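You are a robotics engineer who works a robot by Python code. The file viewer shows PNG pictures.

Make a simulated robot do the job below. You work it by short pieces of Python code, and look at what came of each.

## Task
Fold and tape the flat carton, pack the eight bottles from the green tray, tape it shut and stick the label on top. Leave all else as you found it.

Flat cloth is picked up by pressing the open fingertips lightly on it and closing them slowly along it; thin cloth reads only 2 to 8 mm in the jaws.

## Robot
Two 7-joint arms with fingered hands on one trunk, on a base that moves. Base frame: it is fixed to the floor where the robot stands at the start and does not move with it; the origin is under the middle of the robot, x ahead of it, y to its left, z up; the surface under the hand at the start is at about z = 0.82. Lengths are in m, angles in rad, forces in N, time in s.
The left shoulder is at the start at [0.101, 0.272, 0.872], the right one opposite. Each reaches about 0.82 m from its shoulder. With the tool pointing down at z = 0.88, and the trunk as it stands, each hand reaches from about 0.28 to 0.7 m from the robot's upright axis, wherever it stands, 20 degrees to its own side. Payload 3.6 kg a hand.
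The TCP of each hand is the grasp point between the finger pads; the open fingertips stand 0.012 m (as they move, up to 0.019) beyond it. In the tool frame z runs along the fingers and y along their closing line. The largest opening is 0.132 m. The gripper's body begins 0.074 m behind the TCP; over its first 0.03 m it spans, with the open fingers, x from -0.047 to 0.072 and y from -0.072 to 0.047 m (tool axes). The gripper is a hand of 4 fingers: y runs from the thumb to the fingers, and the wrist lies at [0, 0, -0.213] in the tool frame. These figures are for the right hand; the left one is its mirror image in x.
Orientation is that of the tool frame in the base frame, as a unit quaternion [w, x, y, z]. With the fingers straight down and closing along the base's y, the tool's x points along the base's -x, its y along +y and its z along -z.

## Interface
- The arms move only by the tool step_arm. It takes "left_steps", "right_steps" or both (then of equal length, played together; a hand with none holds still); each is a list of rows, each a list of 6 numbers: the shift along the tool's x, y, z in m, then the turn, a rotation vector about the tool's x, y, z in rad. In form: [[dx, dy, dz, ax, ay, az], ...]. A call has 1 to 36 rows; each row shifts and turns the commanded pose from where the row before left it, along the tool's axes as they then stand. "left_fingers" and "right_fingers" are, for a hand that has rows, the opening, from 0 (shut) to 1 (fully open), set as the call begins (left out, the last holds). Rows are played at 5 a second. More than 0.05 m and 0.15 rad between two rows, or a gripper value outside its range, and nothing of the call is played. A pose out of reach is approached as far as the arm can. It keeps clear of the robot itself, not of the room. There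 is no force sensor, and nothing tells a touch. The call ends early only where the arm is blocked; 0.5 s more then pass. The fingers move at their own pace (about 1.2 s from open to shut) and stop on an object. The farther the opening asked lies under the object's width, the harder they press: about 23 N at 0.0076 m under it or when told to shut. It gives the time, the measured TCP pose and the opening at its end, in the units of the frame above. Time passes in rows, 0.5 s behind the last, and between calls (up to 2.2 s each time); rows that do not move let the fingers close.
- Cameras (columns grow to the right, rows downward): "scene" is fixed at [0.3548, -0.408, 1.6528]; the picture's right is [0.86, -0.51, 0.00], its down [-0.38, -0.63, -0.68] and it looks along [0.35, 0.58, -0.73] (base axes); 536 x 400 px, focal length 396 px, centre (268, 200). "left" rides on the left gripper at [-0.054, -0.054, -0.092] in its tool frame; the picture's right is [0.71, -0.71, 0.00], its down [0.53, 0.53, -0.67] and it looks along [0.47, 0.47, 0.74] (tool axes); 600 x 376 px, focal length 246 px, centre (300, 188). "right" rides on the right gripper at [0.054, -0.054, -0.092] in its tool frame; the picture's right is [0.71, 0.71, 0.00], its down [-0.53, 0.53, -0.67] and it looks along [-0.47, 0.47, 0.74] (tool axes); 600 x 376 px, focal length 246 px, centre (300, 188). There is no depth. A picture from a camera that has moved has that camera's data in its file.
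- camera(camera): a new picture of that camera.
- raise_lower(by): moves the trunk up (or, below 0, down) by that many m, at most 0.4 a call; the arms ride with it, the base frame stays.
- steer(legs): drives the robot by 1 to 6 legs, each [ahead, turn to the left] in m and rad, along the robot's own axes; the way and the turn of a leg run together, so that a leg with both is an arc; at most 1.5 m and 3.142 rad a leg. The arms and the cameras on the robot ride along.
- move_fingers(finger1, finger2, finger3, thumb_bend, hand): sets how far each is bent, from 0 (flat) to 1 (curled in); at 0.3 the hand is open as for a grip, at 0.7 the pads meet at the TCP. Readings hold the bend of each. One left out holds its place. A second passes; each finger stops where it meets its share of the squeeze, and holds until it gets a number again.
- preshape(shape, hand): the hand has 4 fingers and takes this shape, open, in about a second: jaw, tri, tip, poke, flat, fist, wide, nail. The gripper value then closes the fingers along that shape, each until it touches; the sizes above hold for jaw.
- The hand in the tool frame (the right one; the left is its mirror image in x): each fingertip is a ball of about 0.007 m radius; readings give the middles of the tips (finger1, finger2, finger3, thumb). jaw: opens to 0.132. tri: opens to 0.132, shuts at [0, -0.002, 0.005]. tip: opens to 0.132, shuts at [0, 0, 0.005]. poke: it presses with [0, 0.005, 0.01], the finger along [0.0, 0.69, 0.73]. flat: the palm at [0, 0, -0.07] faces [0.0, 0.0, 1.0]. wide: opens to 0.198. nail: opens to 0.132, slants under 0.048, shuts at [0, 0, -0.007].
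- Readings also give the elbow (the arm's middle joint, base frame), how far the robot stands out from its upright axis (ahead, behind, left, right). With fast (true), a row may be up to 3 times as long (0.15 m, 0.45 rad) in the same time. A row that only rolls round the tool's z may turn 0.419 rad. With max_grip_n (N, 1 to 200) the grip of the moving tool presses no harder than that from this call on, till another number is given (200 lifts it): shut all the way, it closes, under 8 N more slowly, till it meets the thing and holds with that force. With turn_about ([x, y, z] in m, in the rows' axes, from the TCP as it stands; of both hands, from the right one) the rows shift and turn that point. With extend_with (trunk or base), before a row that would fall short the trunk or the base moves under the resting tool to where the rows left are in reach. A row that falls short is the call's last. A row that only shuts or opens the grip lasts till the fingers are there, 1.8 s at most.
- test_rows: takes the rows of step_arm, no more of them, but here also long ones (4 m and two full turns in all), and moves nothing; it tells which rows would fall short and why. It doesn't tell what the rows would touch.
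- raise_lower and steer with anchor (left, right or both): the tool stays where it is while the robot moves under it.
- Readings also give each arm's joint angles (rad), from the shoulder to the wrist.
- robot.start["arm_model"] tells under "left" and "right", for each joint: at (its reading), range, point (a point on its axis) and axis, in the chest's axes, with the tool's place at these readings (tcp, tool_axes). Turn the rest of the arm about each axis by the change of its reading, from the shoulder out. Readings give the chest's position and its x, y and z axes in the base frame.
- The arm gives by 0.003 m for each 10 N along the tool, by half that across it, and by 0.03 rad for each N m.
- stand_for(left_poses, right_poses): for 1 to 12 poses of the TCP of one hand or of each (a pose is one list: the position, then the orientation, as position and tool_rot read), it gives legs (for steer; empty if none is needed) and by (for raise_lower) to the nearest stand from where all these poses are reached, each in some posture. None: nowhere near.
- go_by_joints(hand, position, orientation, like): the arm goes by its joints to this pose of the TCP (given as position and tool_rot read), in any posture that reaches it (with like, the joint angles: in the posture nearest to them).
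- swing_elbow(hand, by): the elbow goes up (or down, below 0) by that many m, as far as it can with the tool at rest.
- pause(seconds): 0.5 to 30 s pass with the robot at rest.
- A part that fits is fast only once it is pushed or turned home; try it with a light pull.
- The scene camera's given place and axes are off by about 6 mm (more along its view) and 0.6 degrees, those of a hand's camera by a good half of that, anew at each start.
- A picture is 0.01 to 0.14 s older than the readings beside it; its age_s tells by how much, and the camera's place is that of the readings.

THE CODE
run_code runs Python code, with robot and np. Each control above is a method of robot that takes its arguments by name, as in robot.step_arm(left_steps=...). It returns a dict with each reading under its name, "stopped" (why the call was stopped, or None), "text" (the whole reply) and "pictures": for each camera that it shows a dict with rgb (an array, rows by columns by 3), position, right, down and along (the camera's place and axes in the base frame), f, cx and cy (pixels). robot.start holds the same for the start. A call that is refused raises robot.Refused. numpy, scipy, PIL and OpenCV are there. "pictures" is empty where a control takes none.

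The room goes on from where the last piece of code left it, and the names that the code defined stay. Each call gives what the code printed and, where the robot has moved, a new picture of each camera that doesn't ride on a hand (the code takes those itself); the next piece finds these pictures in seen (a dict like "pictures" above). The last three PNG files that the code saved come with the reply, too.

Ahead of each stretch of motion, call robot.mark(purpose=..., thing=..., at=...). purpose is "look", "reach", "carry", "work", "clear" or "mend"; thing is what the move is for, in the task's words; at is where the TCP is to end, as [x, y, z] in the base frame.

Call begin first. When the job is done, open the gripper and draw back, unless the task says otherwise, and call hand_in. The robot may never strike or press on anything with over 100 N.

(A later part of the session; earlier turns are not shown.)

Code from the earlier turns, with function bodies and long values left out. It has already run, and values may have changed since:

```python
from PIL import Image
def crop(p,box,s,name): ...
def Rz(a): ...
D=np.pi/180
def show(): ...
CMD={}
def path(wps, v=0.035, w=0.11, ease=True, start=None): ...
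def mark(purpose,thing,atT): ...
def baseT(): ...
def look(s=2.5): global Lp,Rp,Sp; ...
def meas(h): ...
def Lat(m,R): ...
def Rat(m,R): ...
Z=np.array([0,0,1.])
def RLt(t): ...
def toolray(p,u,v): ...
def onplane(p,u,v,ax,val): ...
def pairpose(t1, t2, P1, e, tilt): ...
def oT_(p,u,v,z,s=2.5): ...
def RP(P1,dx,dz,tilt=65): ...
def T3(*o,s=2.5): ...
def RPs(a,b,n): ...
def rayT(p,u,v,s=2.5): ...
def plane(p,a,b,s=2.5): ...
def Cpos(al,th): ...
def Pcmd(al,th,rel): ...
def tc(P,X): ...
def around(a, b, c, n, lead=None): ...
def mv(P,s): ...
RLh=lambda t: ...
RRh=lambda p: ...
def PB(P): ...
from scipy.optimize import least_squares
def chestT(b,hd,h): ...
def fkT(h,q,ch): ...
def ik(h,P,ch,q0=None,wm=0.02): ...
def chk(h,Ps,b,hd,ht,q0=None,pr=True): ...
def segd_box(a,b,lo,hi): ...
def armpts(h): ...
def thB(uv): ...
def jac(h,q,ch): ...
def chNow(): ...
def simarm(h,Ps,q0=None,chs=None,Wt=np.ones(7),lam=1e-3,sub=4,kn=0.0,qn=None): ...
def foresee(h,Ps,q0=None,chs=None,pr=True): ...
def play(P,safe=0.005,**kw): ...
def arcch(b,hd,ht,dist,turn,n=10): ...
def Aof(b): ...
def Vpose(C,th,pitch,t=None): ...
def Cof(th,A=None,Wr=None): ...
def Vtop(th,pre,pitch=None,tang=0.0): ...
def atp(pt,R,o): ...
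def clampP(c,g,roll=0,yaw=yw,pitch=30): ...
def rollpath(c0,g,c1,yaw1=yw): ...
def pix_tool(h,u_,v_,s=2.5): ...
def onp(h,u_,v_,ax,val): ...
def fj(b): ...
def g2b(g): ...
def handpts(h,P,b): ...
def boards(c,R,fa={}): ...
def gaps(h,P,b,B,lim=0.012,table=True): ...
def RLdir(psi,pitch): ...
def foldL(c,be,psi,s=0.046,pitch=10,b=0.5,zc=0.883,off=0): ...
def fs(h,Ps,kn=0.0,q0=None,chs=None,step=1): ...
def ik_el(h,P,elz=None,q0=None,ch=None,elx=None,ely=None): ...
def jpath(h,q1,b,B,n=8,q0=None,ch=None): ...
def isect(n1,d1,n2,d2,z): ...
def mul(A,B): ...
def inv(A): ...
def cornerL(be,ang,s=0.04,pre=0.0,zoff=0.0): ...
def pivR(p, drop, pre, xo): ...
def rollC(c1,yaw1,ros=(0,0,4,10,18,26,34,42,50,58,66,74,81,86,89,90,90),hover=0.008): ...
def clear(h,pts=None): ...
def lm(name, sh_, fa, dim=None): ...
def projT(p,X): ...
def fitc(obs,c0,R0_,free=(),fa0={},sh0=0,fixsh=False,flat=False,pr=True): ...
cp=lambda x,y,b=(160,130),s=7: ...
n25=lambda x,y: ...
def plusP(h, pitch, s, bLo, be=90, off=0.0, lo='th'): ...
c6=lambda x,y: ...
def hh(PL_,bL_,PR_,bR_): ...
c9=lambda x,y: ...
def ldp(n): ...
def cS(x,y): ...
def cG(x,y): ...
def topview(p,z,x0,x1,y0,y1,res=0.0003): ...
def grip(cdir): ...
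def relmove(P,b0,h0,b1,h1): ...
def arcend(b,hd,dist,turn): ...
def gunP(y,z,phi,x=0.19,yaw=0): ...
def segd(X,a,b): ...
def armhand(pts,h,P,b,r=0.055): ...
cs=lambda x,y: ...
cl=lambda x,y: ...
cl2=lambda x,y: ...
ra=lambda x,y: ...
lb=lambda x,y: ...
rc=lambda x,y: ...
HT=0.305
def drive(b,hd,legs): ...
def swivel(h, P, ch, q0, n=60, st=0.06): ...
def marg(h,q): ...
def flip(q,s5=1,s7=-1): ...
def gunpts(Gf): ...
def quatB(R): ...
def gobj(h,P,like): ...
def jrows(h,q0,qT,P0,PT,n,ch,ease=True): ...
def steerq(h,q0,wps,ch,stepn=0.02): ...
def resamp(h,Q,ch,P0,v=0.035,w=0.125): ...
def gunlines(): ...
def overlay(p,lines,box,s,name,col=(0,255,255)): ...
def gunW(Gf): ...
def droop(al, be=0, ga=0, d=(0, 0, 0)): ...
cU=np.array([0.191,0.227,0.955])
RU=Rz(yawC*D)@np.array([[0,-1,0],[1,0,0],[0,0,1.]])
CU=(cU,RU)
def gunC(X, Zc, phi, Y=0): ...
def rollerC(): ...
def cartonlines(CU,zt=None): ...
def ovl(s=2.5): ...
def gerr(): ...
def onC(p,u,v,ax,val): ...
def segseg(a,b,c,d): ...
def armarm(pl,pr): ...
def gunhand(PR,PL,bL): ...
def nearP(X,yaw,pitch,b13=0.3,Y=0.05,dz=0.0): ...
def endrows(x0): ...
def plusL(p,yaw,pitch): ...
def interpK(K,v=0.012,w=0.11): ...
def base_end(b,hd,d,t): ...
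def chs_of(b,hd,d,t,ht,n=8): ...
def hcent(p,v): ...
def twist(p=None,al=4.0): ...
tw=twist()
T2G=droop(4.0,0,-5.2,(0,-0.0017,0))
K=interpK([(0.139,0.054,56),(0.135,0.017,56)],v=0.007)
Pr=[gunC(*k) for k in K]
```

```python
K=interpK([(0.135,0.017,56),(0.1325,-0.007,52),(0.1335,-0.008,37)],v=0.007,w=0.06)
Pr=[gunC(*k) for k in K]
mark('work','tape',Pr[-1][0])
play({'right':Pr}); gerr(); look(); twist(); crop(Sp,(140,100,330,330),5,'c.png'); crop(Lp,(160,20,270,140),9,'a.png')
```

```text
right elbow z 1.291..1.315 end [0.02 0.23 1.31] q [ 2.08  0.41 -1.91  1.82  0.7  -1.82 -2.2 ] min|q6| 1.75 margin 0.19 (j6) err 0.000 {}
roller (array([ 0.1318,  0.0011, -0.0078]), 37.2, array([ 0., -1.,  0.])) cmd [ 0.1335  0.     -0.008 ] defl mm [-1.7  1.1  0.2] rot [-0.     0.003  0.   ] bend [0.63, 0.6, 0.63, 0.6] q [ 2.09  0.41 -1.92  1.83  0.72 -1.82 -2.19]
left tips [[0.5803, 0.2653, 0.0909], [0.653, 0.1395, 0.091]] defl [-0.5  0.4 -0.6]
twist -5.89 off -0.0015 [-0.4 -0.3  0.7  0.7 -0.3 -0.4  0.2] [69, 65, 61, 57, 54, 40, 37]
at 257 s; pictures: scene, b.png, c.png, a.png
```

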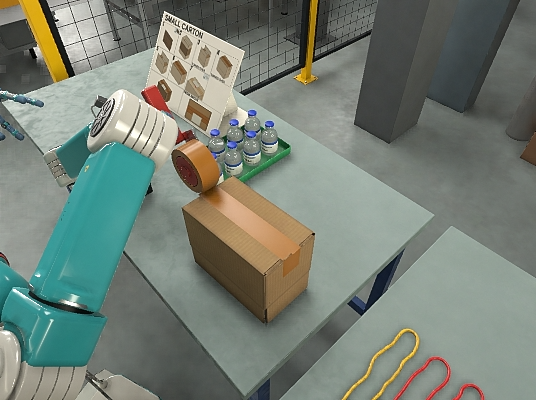

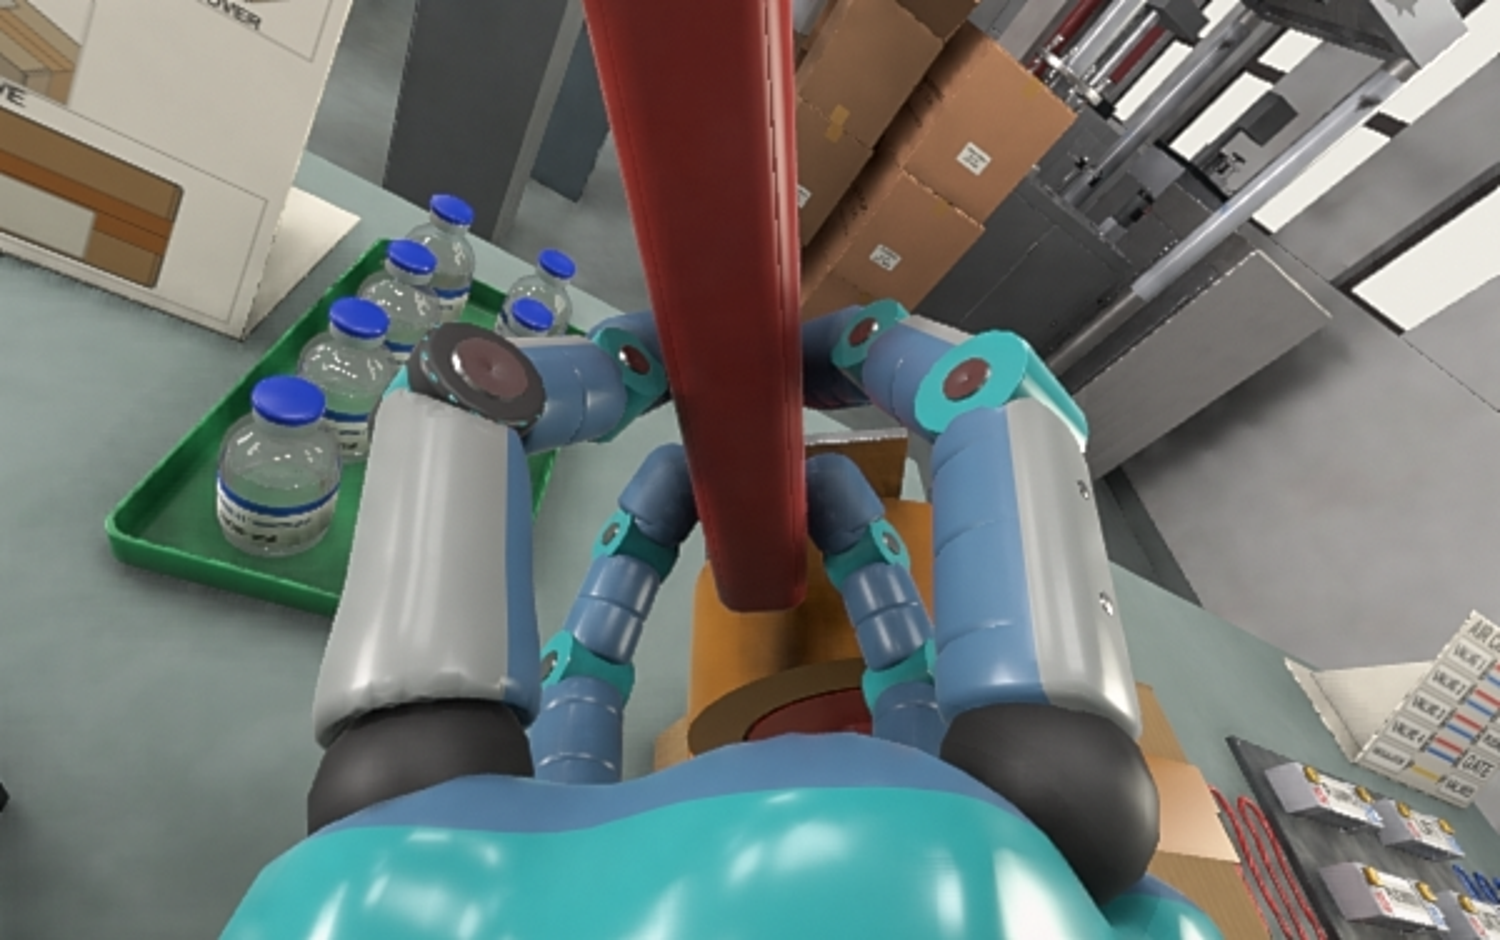

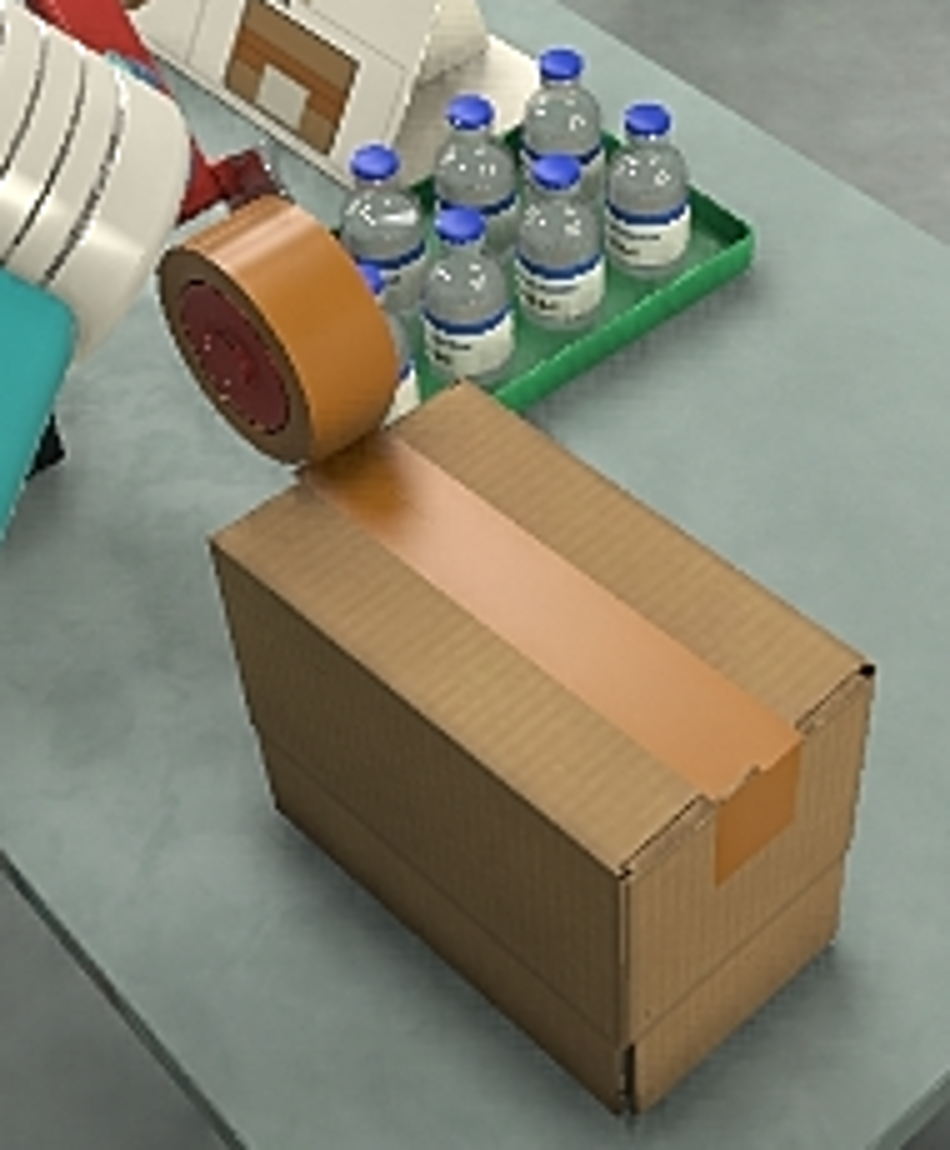

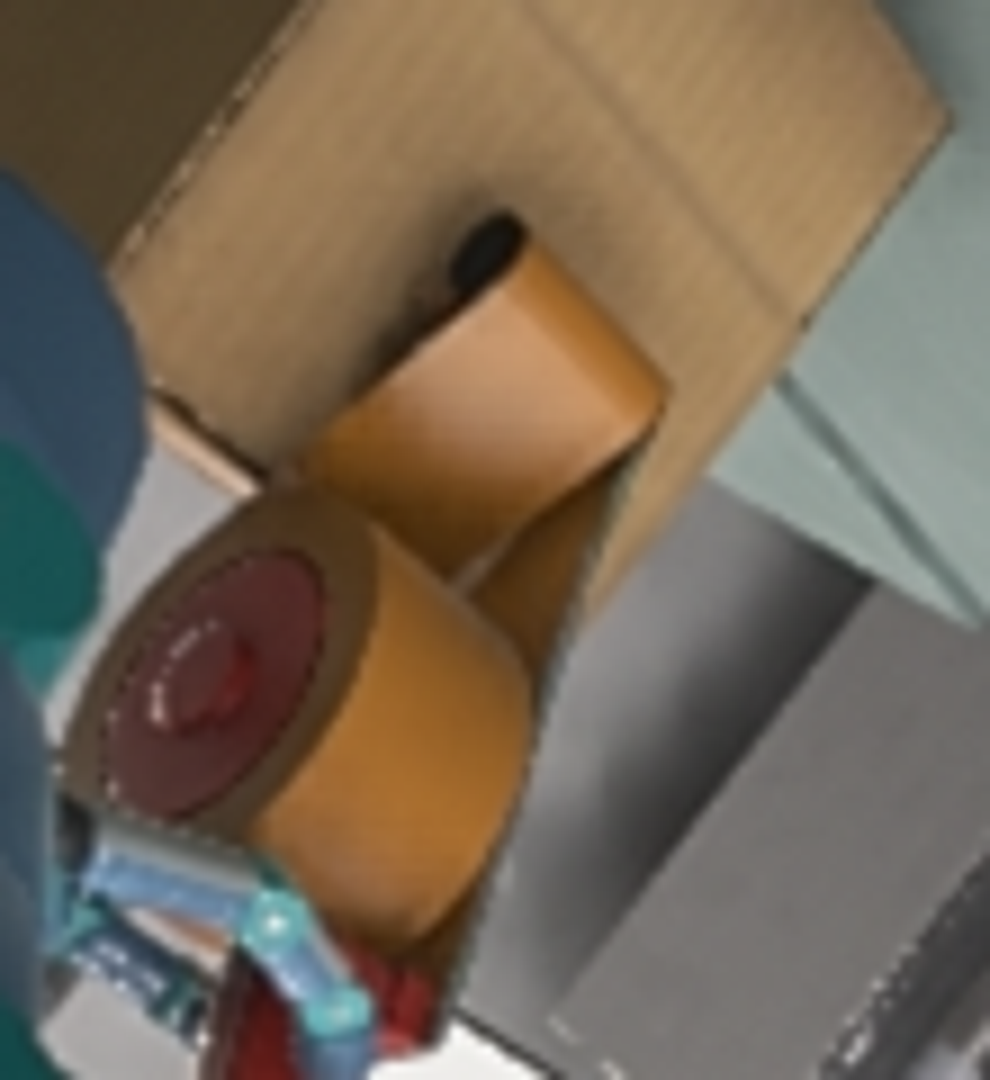

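```python
K=interpK([(0.1335,-0.008,37),(0.155,-0.008,37)],v=0.007,w=0.06)
Pr=[gunC(*k) for k in K]
mark('clear','tape',Pr[-1][0])
play({'right':Pr}); gerr(); look(); crop(Sp,(140,100,330,330),5,'c.png'); crop(Lp,(160,20,270,140),9,'a.png')
```

```text
right elbow z 1.310..1.315 end [0.02 0.25 1.31] q [ 2.08  0.35 -1.9   1.73  0.72 -1.8  -2.23] min|q6| 1.80 margin 0.20 (j6) err 0.000 {}
roller (array([ 0.1531,  0.0008, -0.0079]), 37.3, array([ 0.001, -1.   , -0.   ])) cmd [ 0.155  0.    -0.008] defl mm [-1.9  0.8  0.1] rot [0.    0.004 0.001] bend [0.63, 0.6, 0.63, 0.61] q [ 2.09  0.35 -1.91  1.74  0.73 -1.8  -2.22]
left tips [[0.5804, 0.2652, 0.091], [0.6531, 0.1394, 0.0911]] defl [-0.4  0.3 -0.6]
at 258 s; pictures: scene, b.png, c.png, a.png
```

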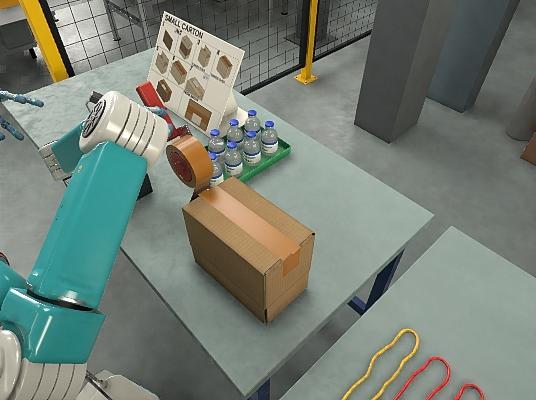

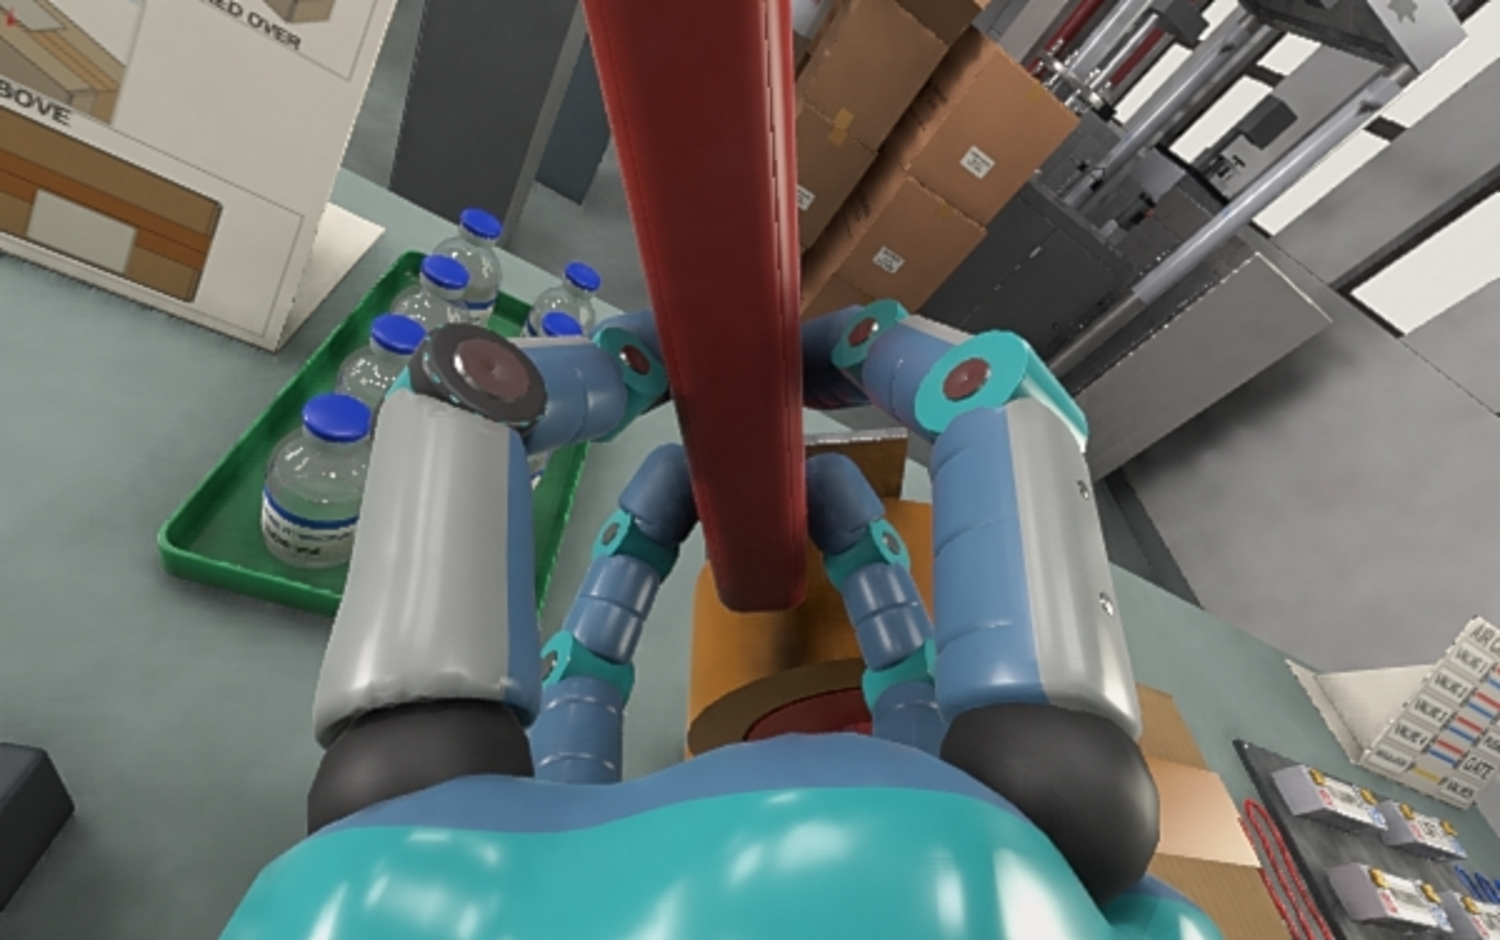

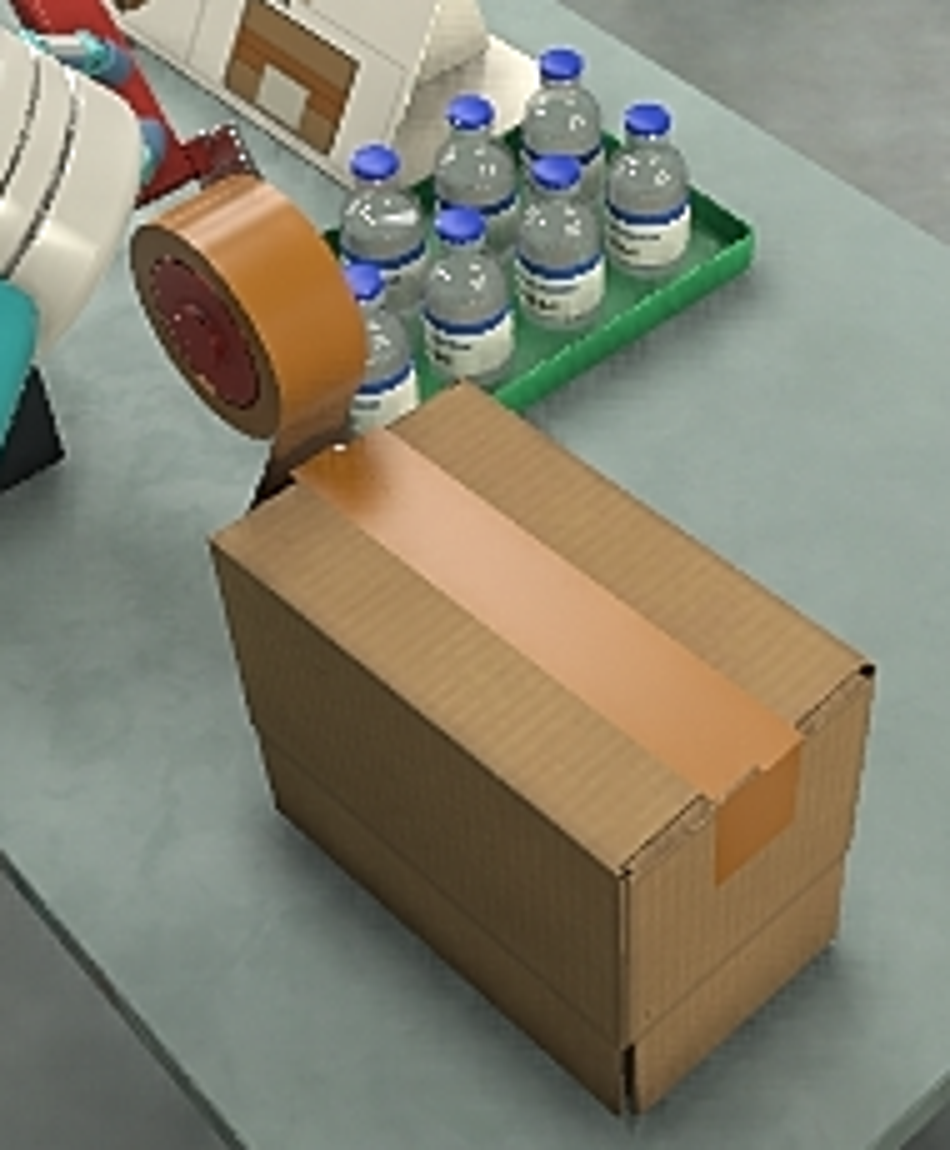

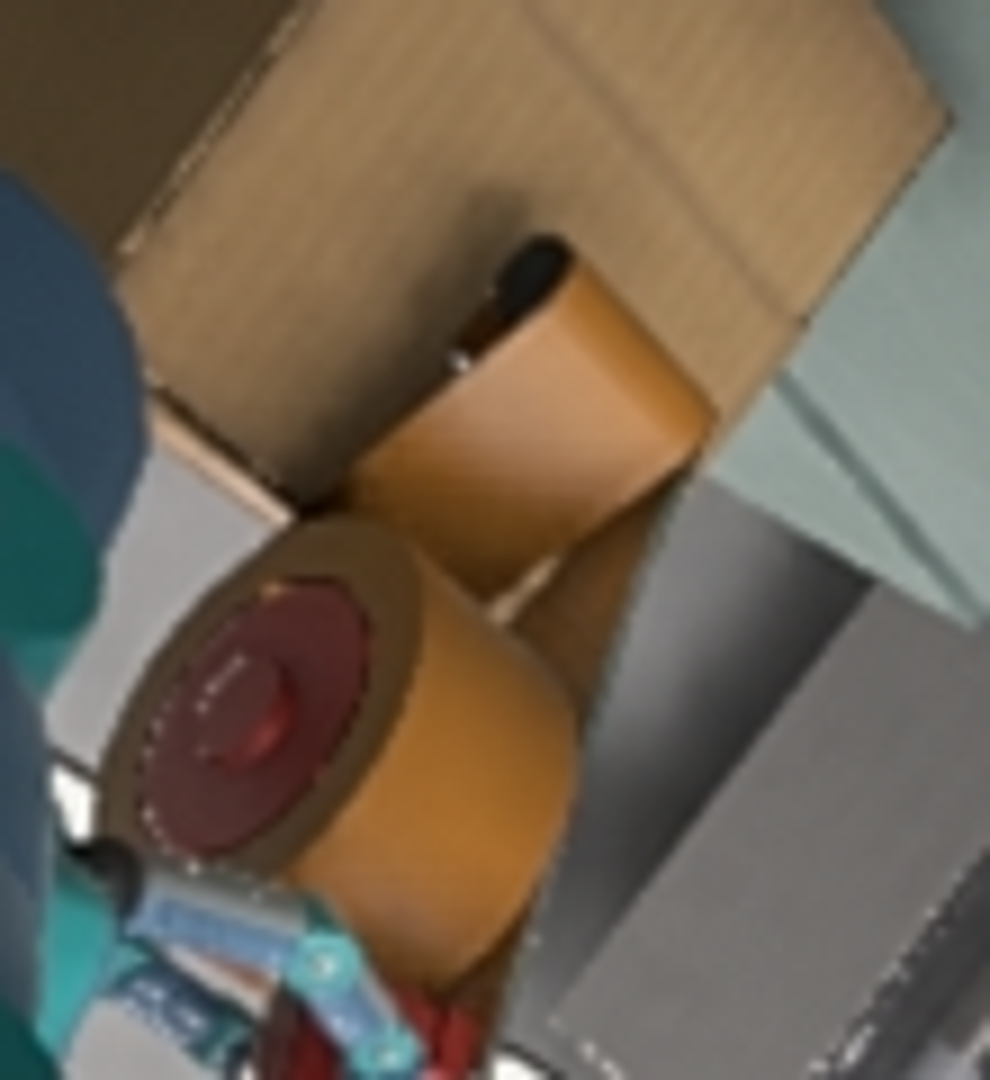

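```python
def enh(p,box,s,name,g=0.55):
    a=(p['rgb'].astype(float)/255)**g*255; Image.fromarray(a.astype(np.uint8)).crop(box).resize((int((box[2]-box[0])*s),int((box[3]-box[1])*s)),Image.LANCZOS).save(name)
enh(Lp,(185,35,235,85),20,'a.png'); enh(Sp,(180,175,225,215),22,'b.png')
```

```text
at 258 s; pictures: a.png, b.png
```

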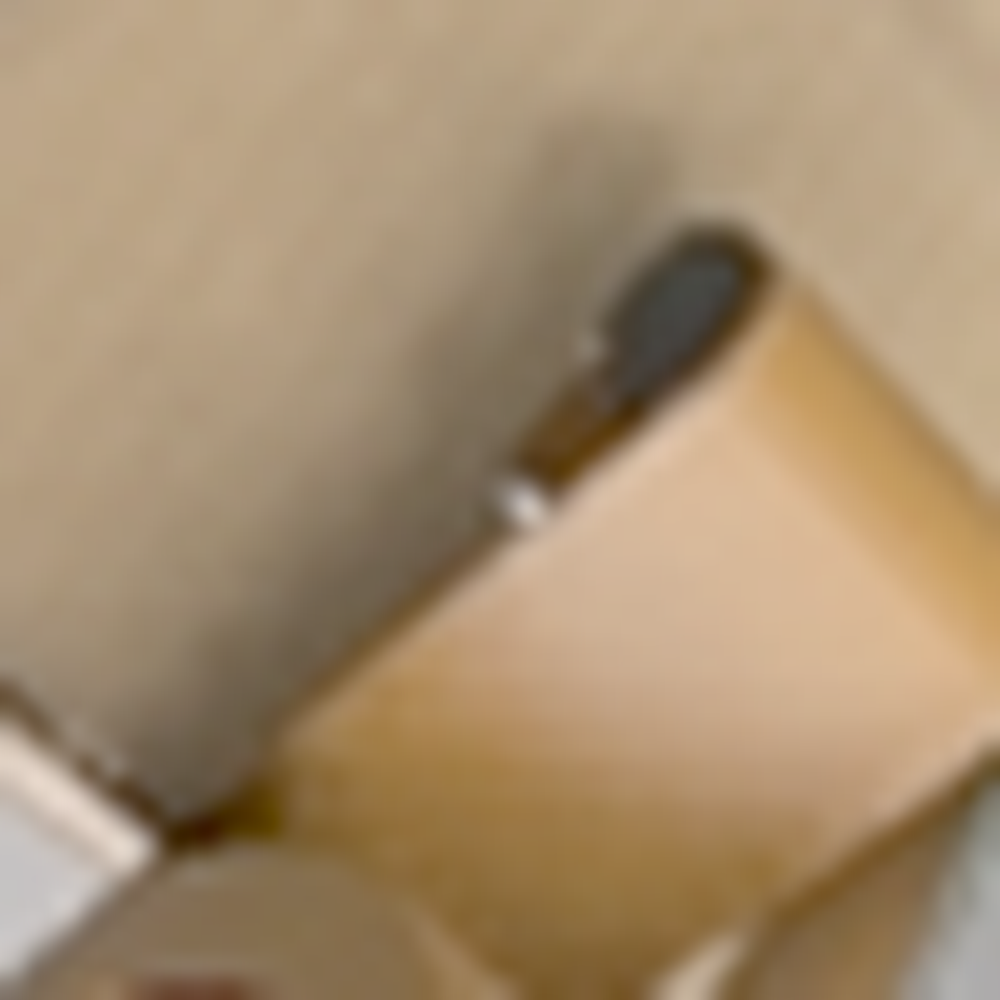

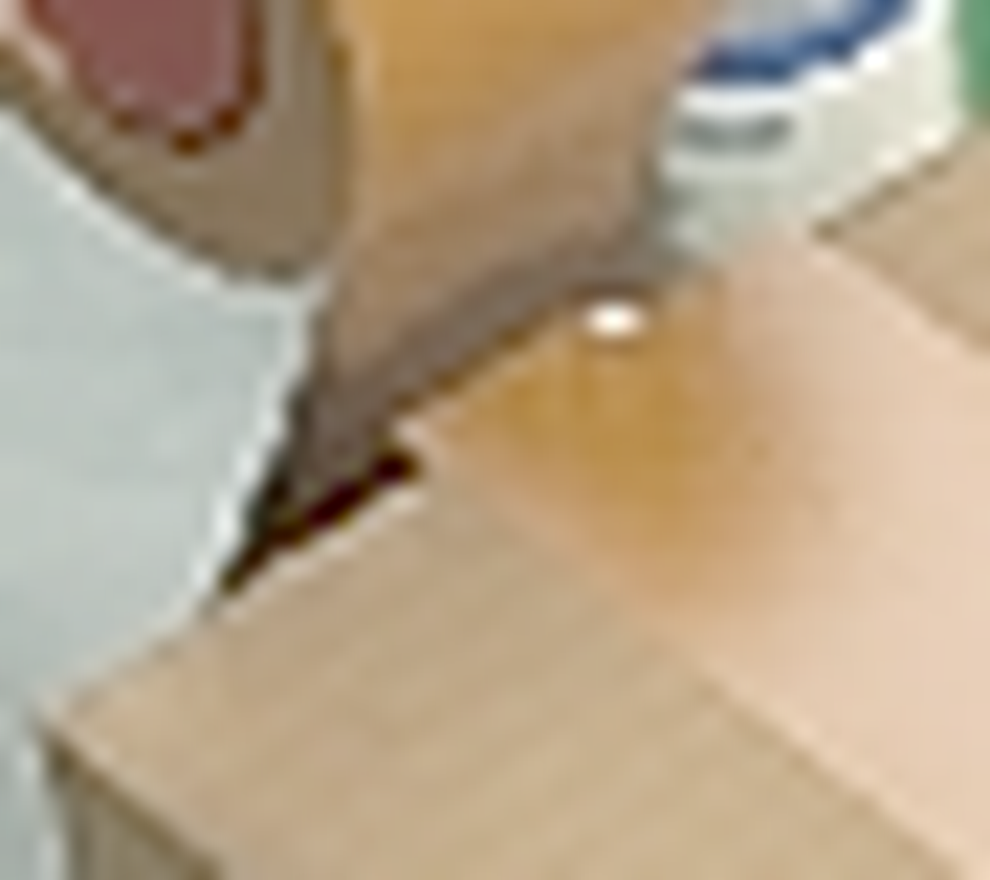

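```python
def cornersS(p,pts,z=1.021): return [oT_(p,u,v,z,1) for u,v in pts]
sc=lambda x,y:(140+x/5,100+y/5)
A=cornersS(Sp,[sc(211,540),sc(627,874),sc(875,668),sc(462,380)]); print(np.round(A,4))
A0=cornersS(Sp,[sc(185,503),sc(575,835),sc(832,645),sc(437,358)]); print(np.round(A0,4), np.round(np.mean(A,0)-np.mean(A0,0),4))
dlt=np.mean(A,0)-np.mean(A0,0); dy=np.degrees(np.arctan2(*(A[0]+A[3]-A[1]-A[2])[[0,1]]))-np.degrees(np.arctan2(*(A0[0]+A0[3]-A0[1]-A0[2])[[0,1]])); print(dlt,-dy)
cU=cU+dlt+RU[:,0]*0.002; RU=Rz(-dy*D)@RU; CU=(cU,RU); print(rollerC())
Gf=mul(meas('right'),T2G); rc_=rollerC()[0]
span=cU+np.array([[0.1255,0.024,0.069],[rc_[0]-0.011,0.024,rc_[2]-0.004]])@RU.T; wallt=cU+np.array([[0.125,0.024,0.066],[0.125,0.024,0.0]])@RU.T
overlay(Lp,[span,wallt]+gunW(Gf)+cartonlines(CU),(170,25,245,95),14,'a.png')
```

```text
[[0.1126 0.3256 1.021 ]
 [0.1314 0.0832 1.021 ]
 [0.2704 0.0869 1.021 ]
 [0.2544 0.3303 1.021 ]]
[[0.1166 0.3512 1.021 ]
 [0.1285 0.109  1.021 ]
 [0.2663 0.1069 1.021 ]
 [0.2552 0.3498 1.021 ]] [ 0.0006 -0.0227  0.    ]
[ 0.0006 -0.0227  0.    ] 1.3876460790357896
(array([ 0.1738, -0.0035, -0.0079]), 37.2, array([-0.023, -1.   , -0.   ]))
at 258 s; pictures: a.png
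```

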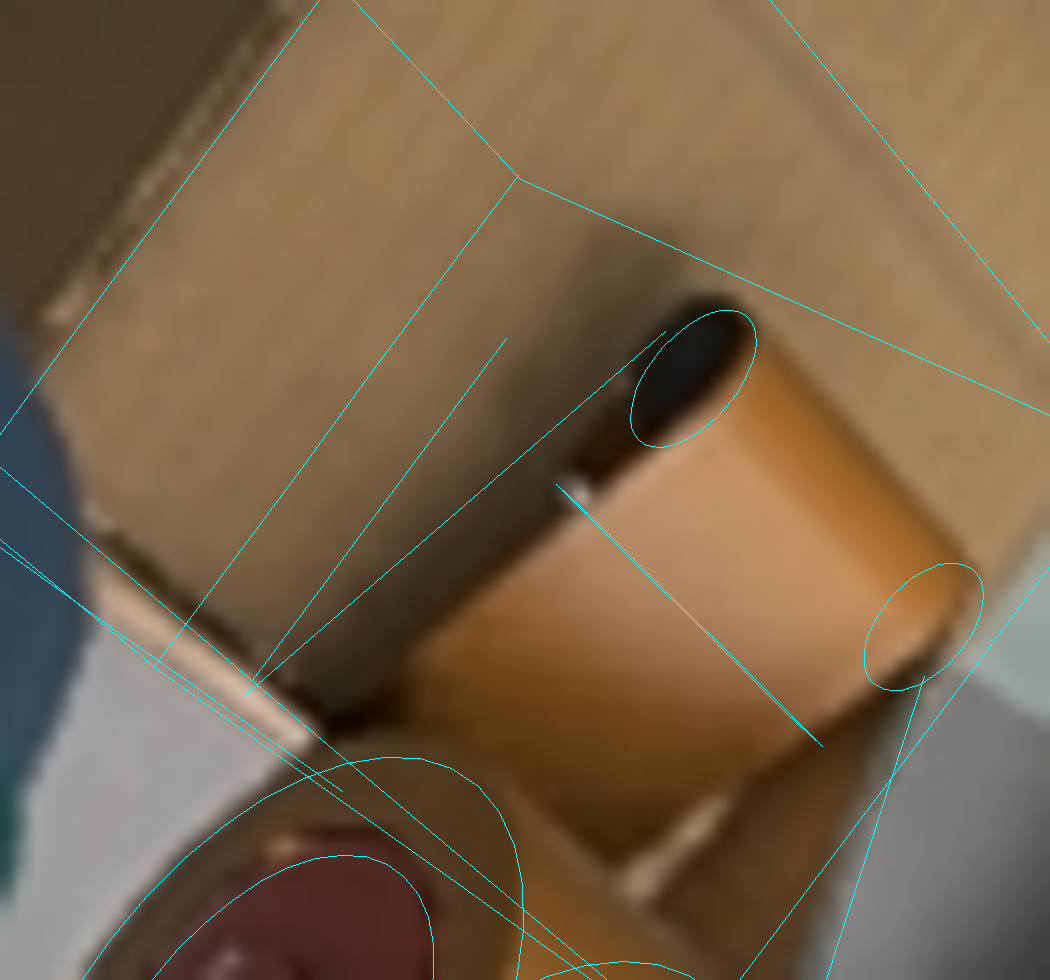

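```python
r0=rollerC(); print(r0)
K=interpK([(r0[0][0],r0[0][2],37),(0.178,0.06,28),(0.165,0.115,15)],v=0.025,w=0.11)
Pr=[gunC(*k,Y=-0.003) for k in K]
mark('clear','tape',Pr[-1][0])
play({'right':Pr}); gerr(); look(); crop(Sp,(120,60,330,330),4,'c.png'); crop(Lp,(160,20,270,140),9,'a.png')
```

```text
(array([ 0.1738, -0.0035, -0.0079]), 37.2, array([-0.023, -1.   , -0.   ]))
  right elbow z 1.332..1.385 end [0.01 0.11 1.39] q [ 2.24  0.81 -1.72  2.04  0.76 -1.75 -2.13] min|q6| 1.75 margin 0.22 (j6) err 0.000 {}
roller (array([ 0.1641, -0.0035,  0.1161]), 15.2, array([ 0.008, -1.   , -0.006])) cmd [ 0.165 -0.003  0.115] defl mm [-0.9 -0.5  1.1] rot [0.006 0.003 0.008] bend [0.63, 0.6, 0.63, 0.61] q [ 2.25  0.82 -1.72  2.04  0.77 -1.73 -2.14]
left tips [[0.6074, 0.2508, 0.0909], [0.677, 0.1233, 0.091]] defl [-0.4  0.6 -0.7]
at 260 s; pictures: scene, b.png, c.png, a.png
```

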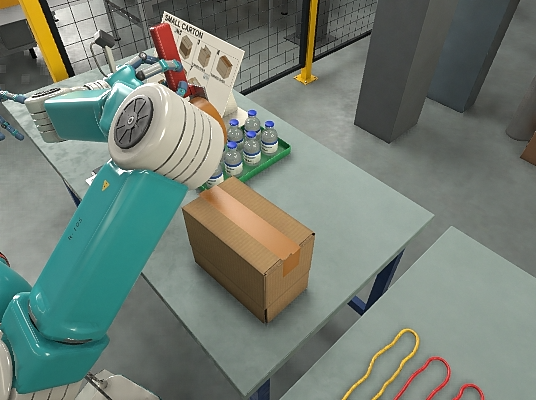

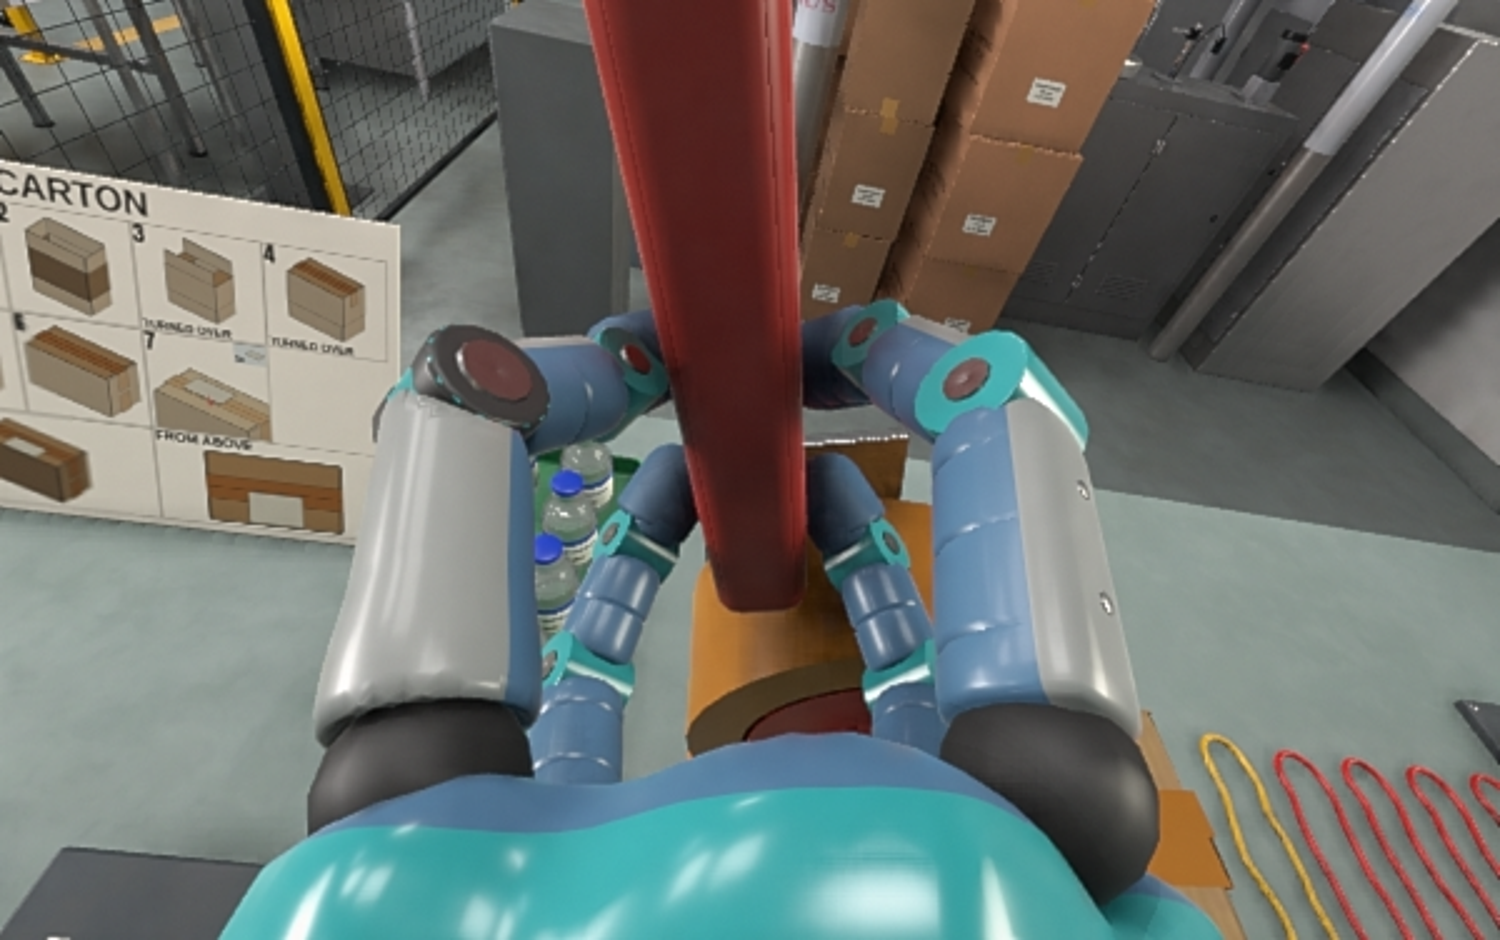

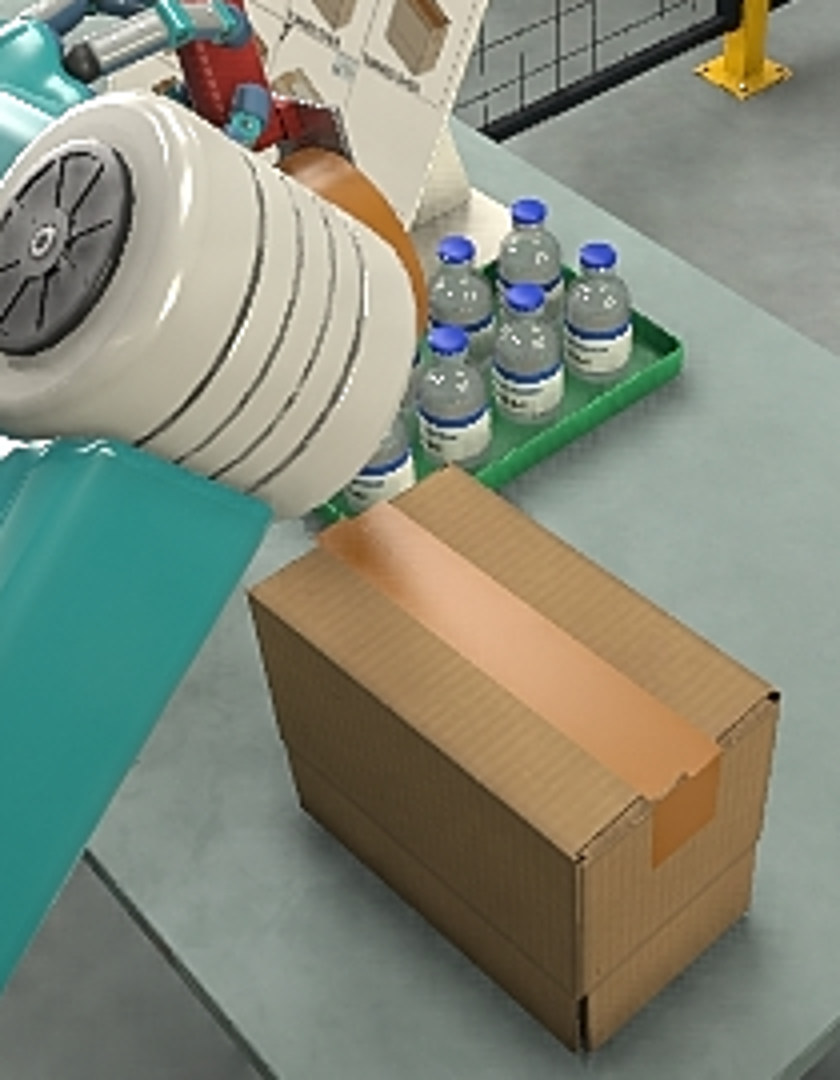

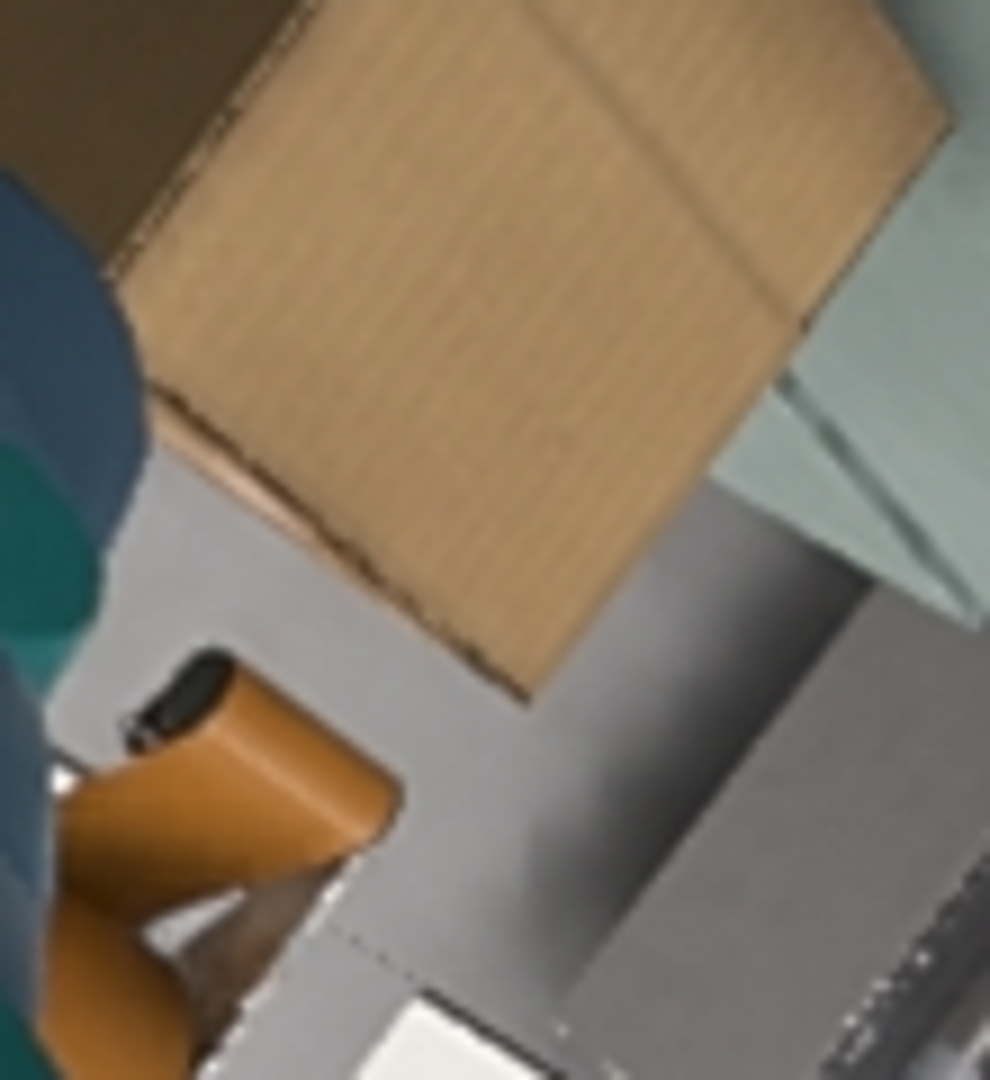

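```python
bN,hN=baseT(); hN=np.degrees(hN); print(bN,hN,cU,np.degrees(np.arctan2(-RU[0,0],RU[1,0])))
def vertL(p,ang):
    # left hand straight down, f1-f3 line (tool x) at angle ang from +x'
    x=np.array([np.cos(ang*D),np.sin(ang*D),0]); z=-Z; return (np.array(p,float),np.stack([x,np.cross(z,x),z],1))
for d_,t_ in [(0.07,-46),(0.06,-42)]:
    bE,hE=base_end(bN,hN,d_,t_); ch=chestT(bE,hE,HT); L0=relmove(CMD['left'],bN,hN,bE,hE); R0=relmove(CMD['right'],bN,hN,bE,hE); print(bE,hE,L0[0],R0[0],mul(R0,T2G)[0])
    for sg in (1,-1):
        A=vertL(cU+[0,0,0.10],3); Ps=path({'left':[A]},start={'left':L0})['left']+[vertL(cU+[0,0.03*t,0.06],3+sg*197*t) for t in np.linspace(0,1,12)]
        o=simarm('left',Ps,chs=[ch]); print('  ',sg,np.round(o[-12][0],2),np.round(o[-1][0],2),'min q2 %.2f'%min(x[0][1] for x in o),np.round(o[-1][1][3],2))
```

```text
[-0.361   0.3324] 20.82941120440459 [0.1915 0.2063 0.955 ] 2.8876460790357896
[-0.2918  0.361 ] -25.17058879559541 [0.3047 0.4765 1.049 ] [0.1256 0.0104 1.2799] [ 0.1163 -0.0056  1.07  ]
   1 [ 2.21  0.46 -2.19  1.34 -0.64  1.07  2.88] [ 2.9  -0.09 -2.57  2.12  1.45  0.85  3.  ] min q2 -0.12 [-0.14  0.36  1.4 ]
   -1 [ 2.21  0.46 -2.19  1.34 -0.64  1.07  2.88] [ 1.9   0.68 -1.67  1.48 -1.17  1.34 -0.28] min q2 0.46 [0.15 0.52 1.28]
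[-0.3023  0.3609] -21.17058879559541 [0.2847 0.5177 1.049 ] [0.1385 0.0403 1.2799] [0.1304 0.0236 1.07  ]
   1 [ 2.18  0.36 -2.17  1.18 -0.61  1.13  2.8 ] [ 2.89 -0.16 -2.57  2.01  1.45  0.87  3.  ] min q2 -0.17 [-0.16  0.36  1.39]
   -1 [ 2.18  0.36 -2.17  1.18 -0.61  1.13  2.8 ] [ 1.9   0.57 -1.66  1.33 -1.15  1.36 -0.39] min q2 0.36 [0.13 0.51 1.28]
at 260 s; pictures: none, as the robot has not moved
```

```python
import inspect
look()
show()
```

```text
left T [-0.0303  0.8413  1.0483] z [ 0.4558 -0.7377 -0.498 ] x [0.851  0.5252 0.0009] q [ 1.56  1.52 -1.82  1.46 -0.1   1.12  1.42] w 0.1318 elbow [-0.3891  0.9159  1.2465]
right T [0.1827 0.389  1.2809] z [ 0.9966  0.0394 -0.0728] x [ 0.0823 -0.5712  0.8167] q [ 2.25  0.82 -1.72  2.04  0.77 -1.73 -2.14] w 0.0295 elbow [0.0122 0.1104 1.3858]
stopped None t 259.7 base [-0.361   0.3324  0.    ] 20.82941120440459 chest [-0.3583  0.3381  1.1546] [ 0.844  0.536 -0.028] [0.575, 0.25, 0.619, 0.41] [-0.431, 0.245]
at 260 s; pictures: a.png, b.png, c.png
```

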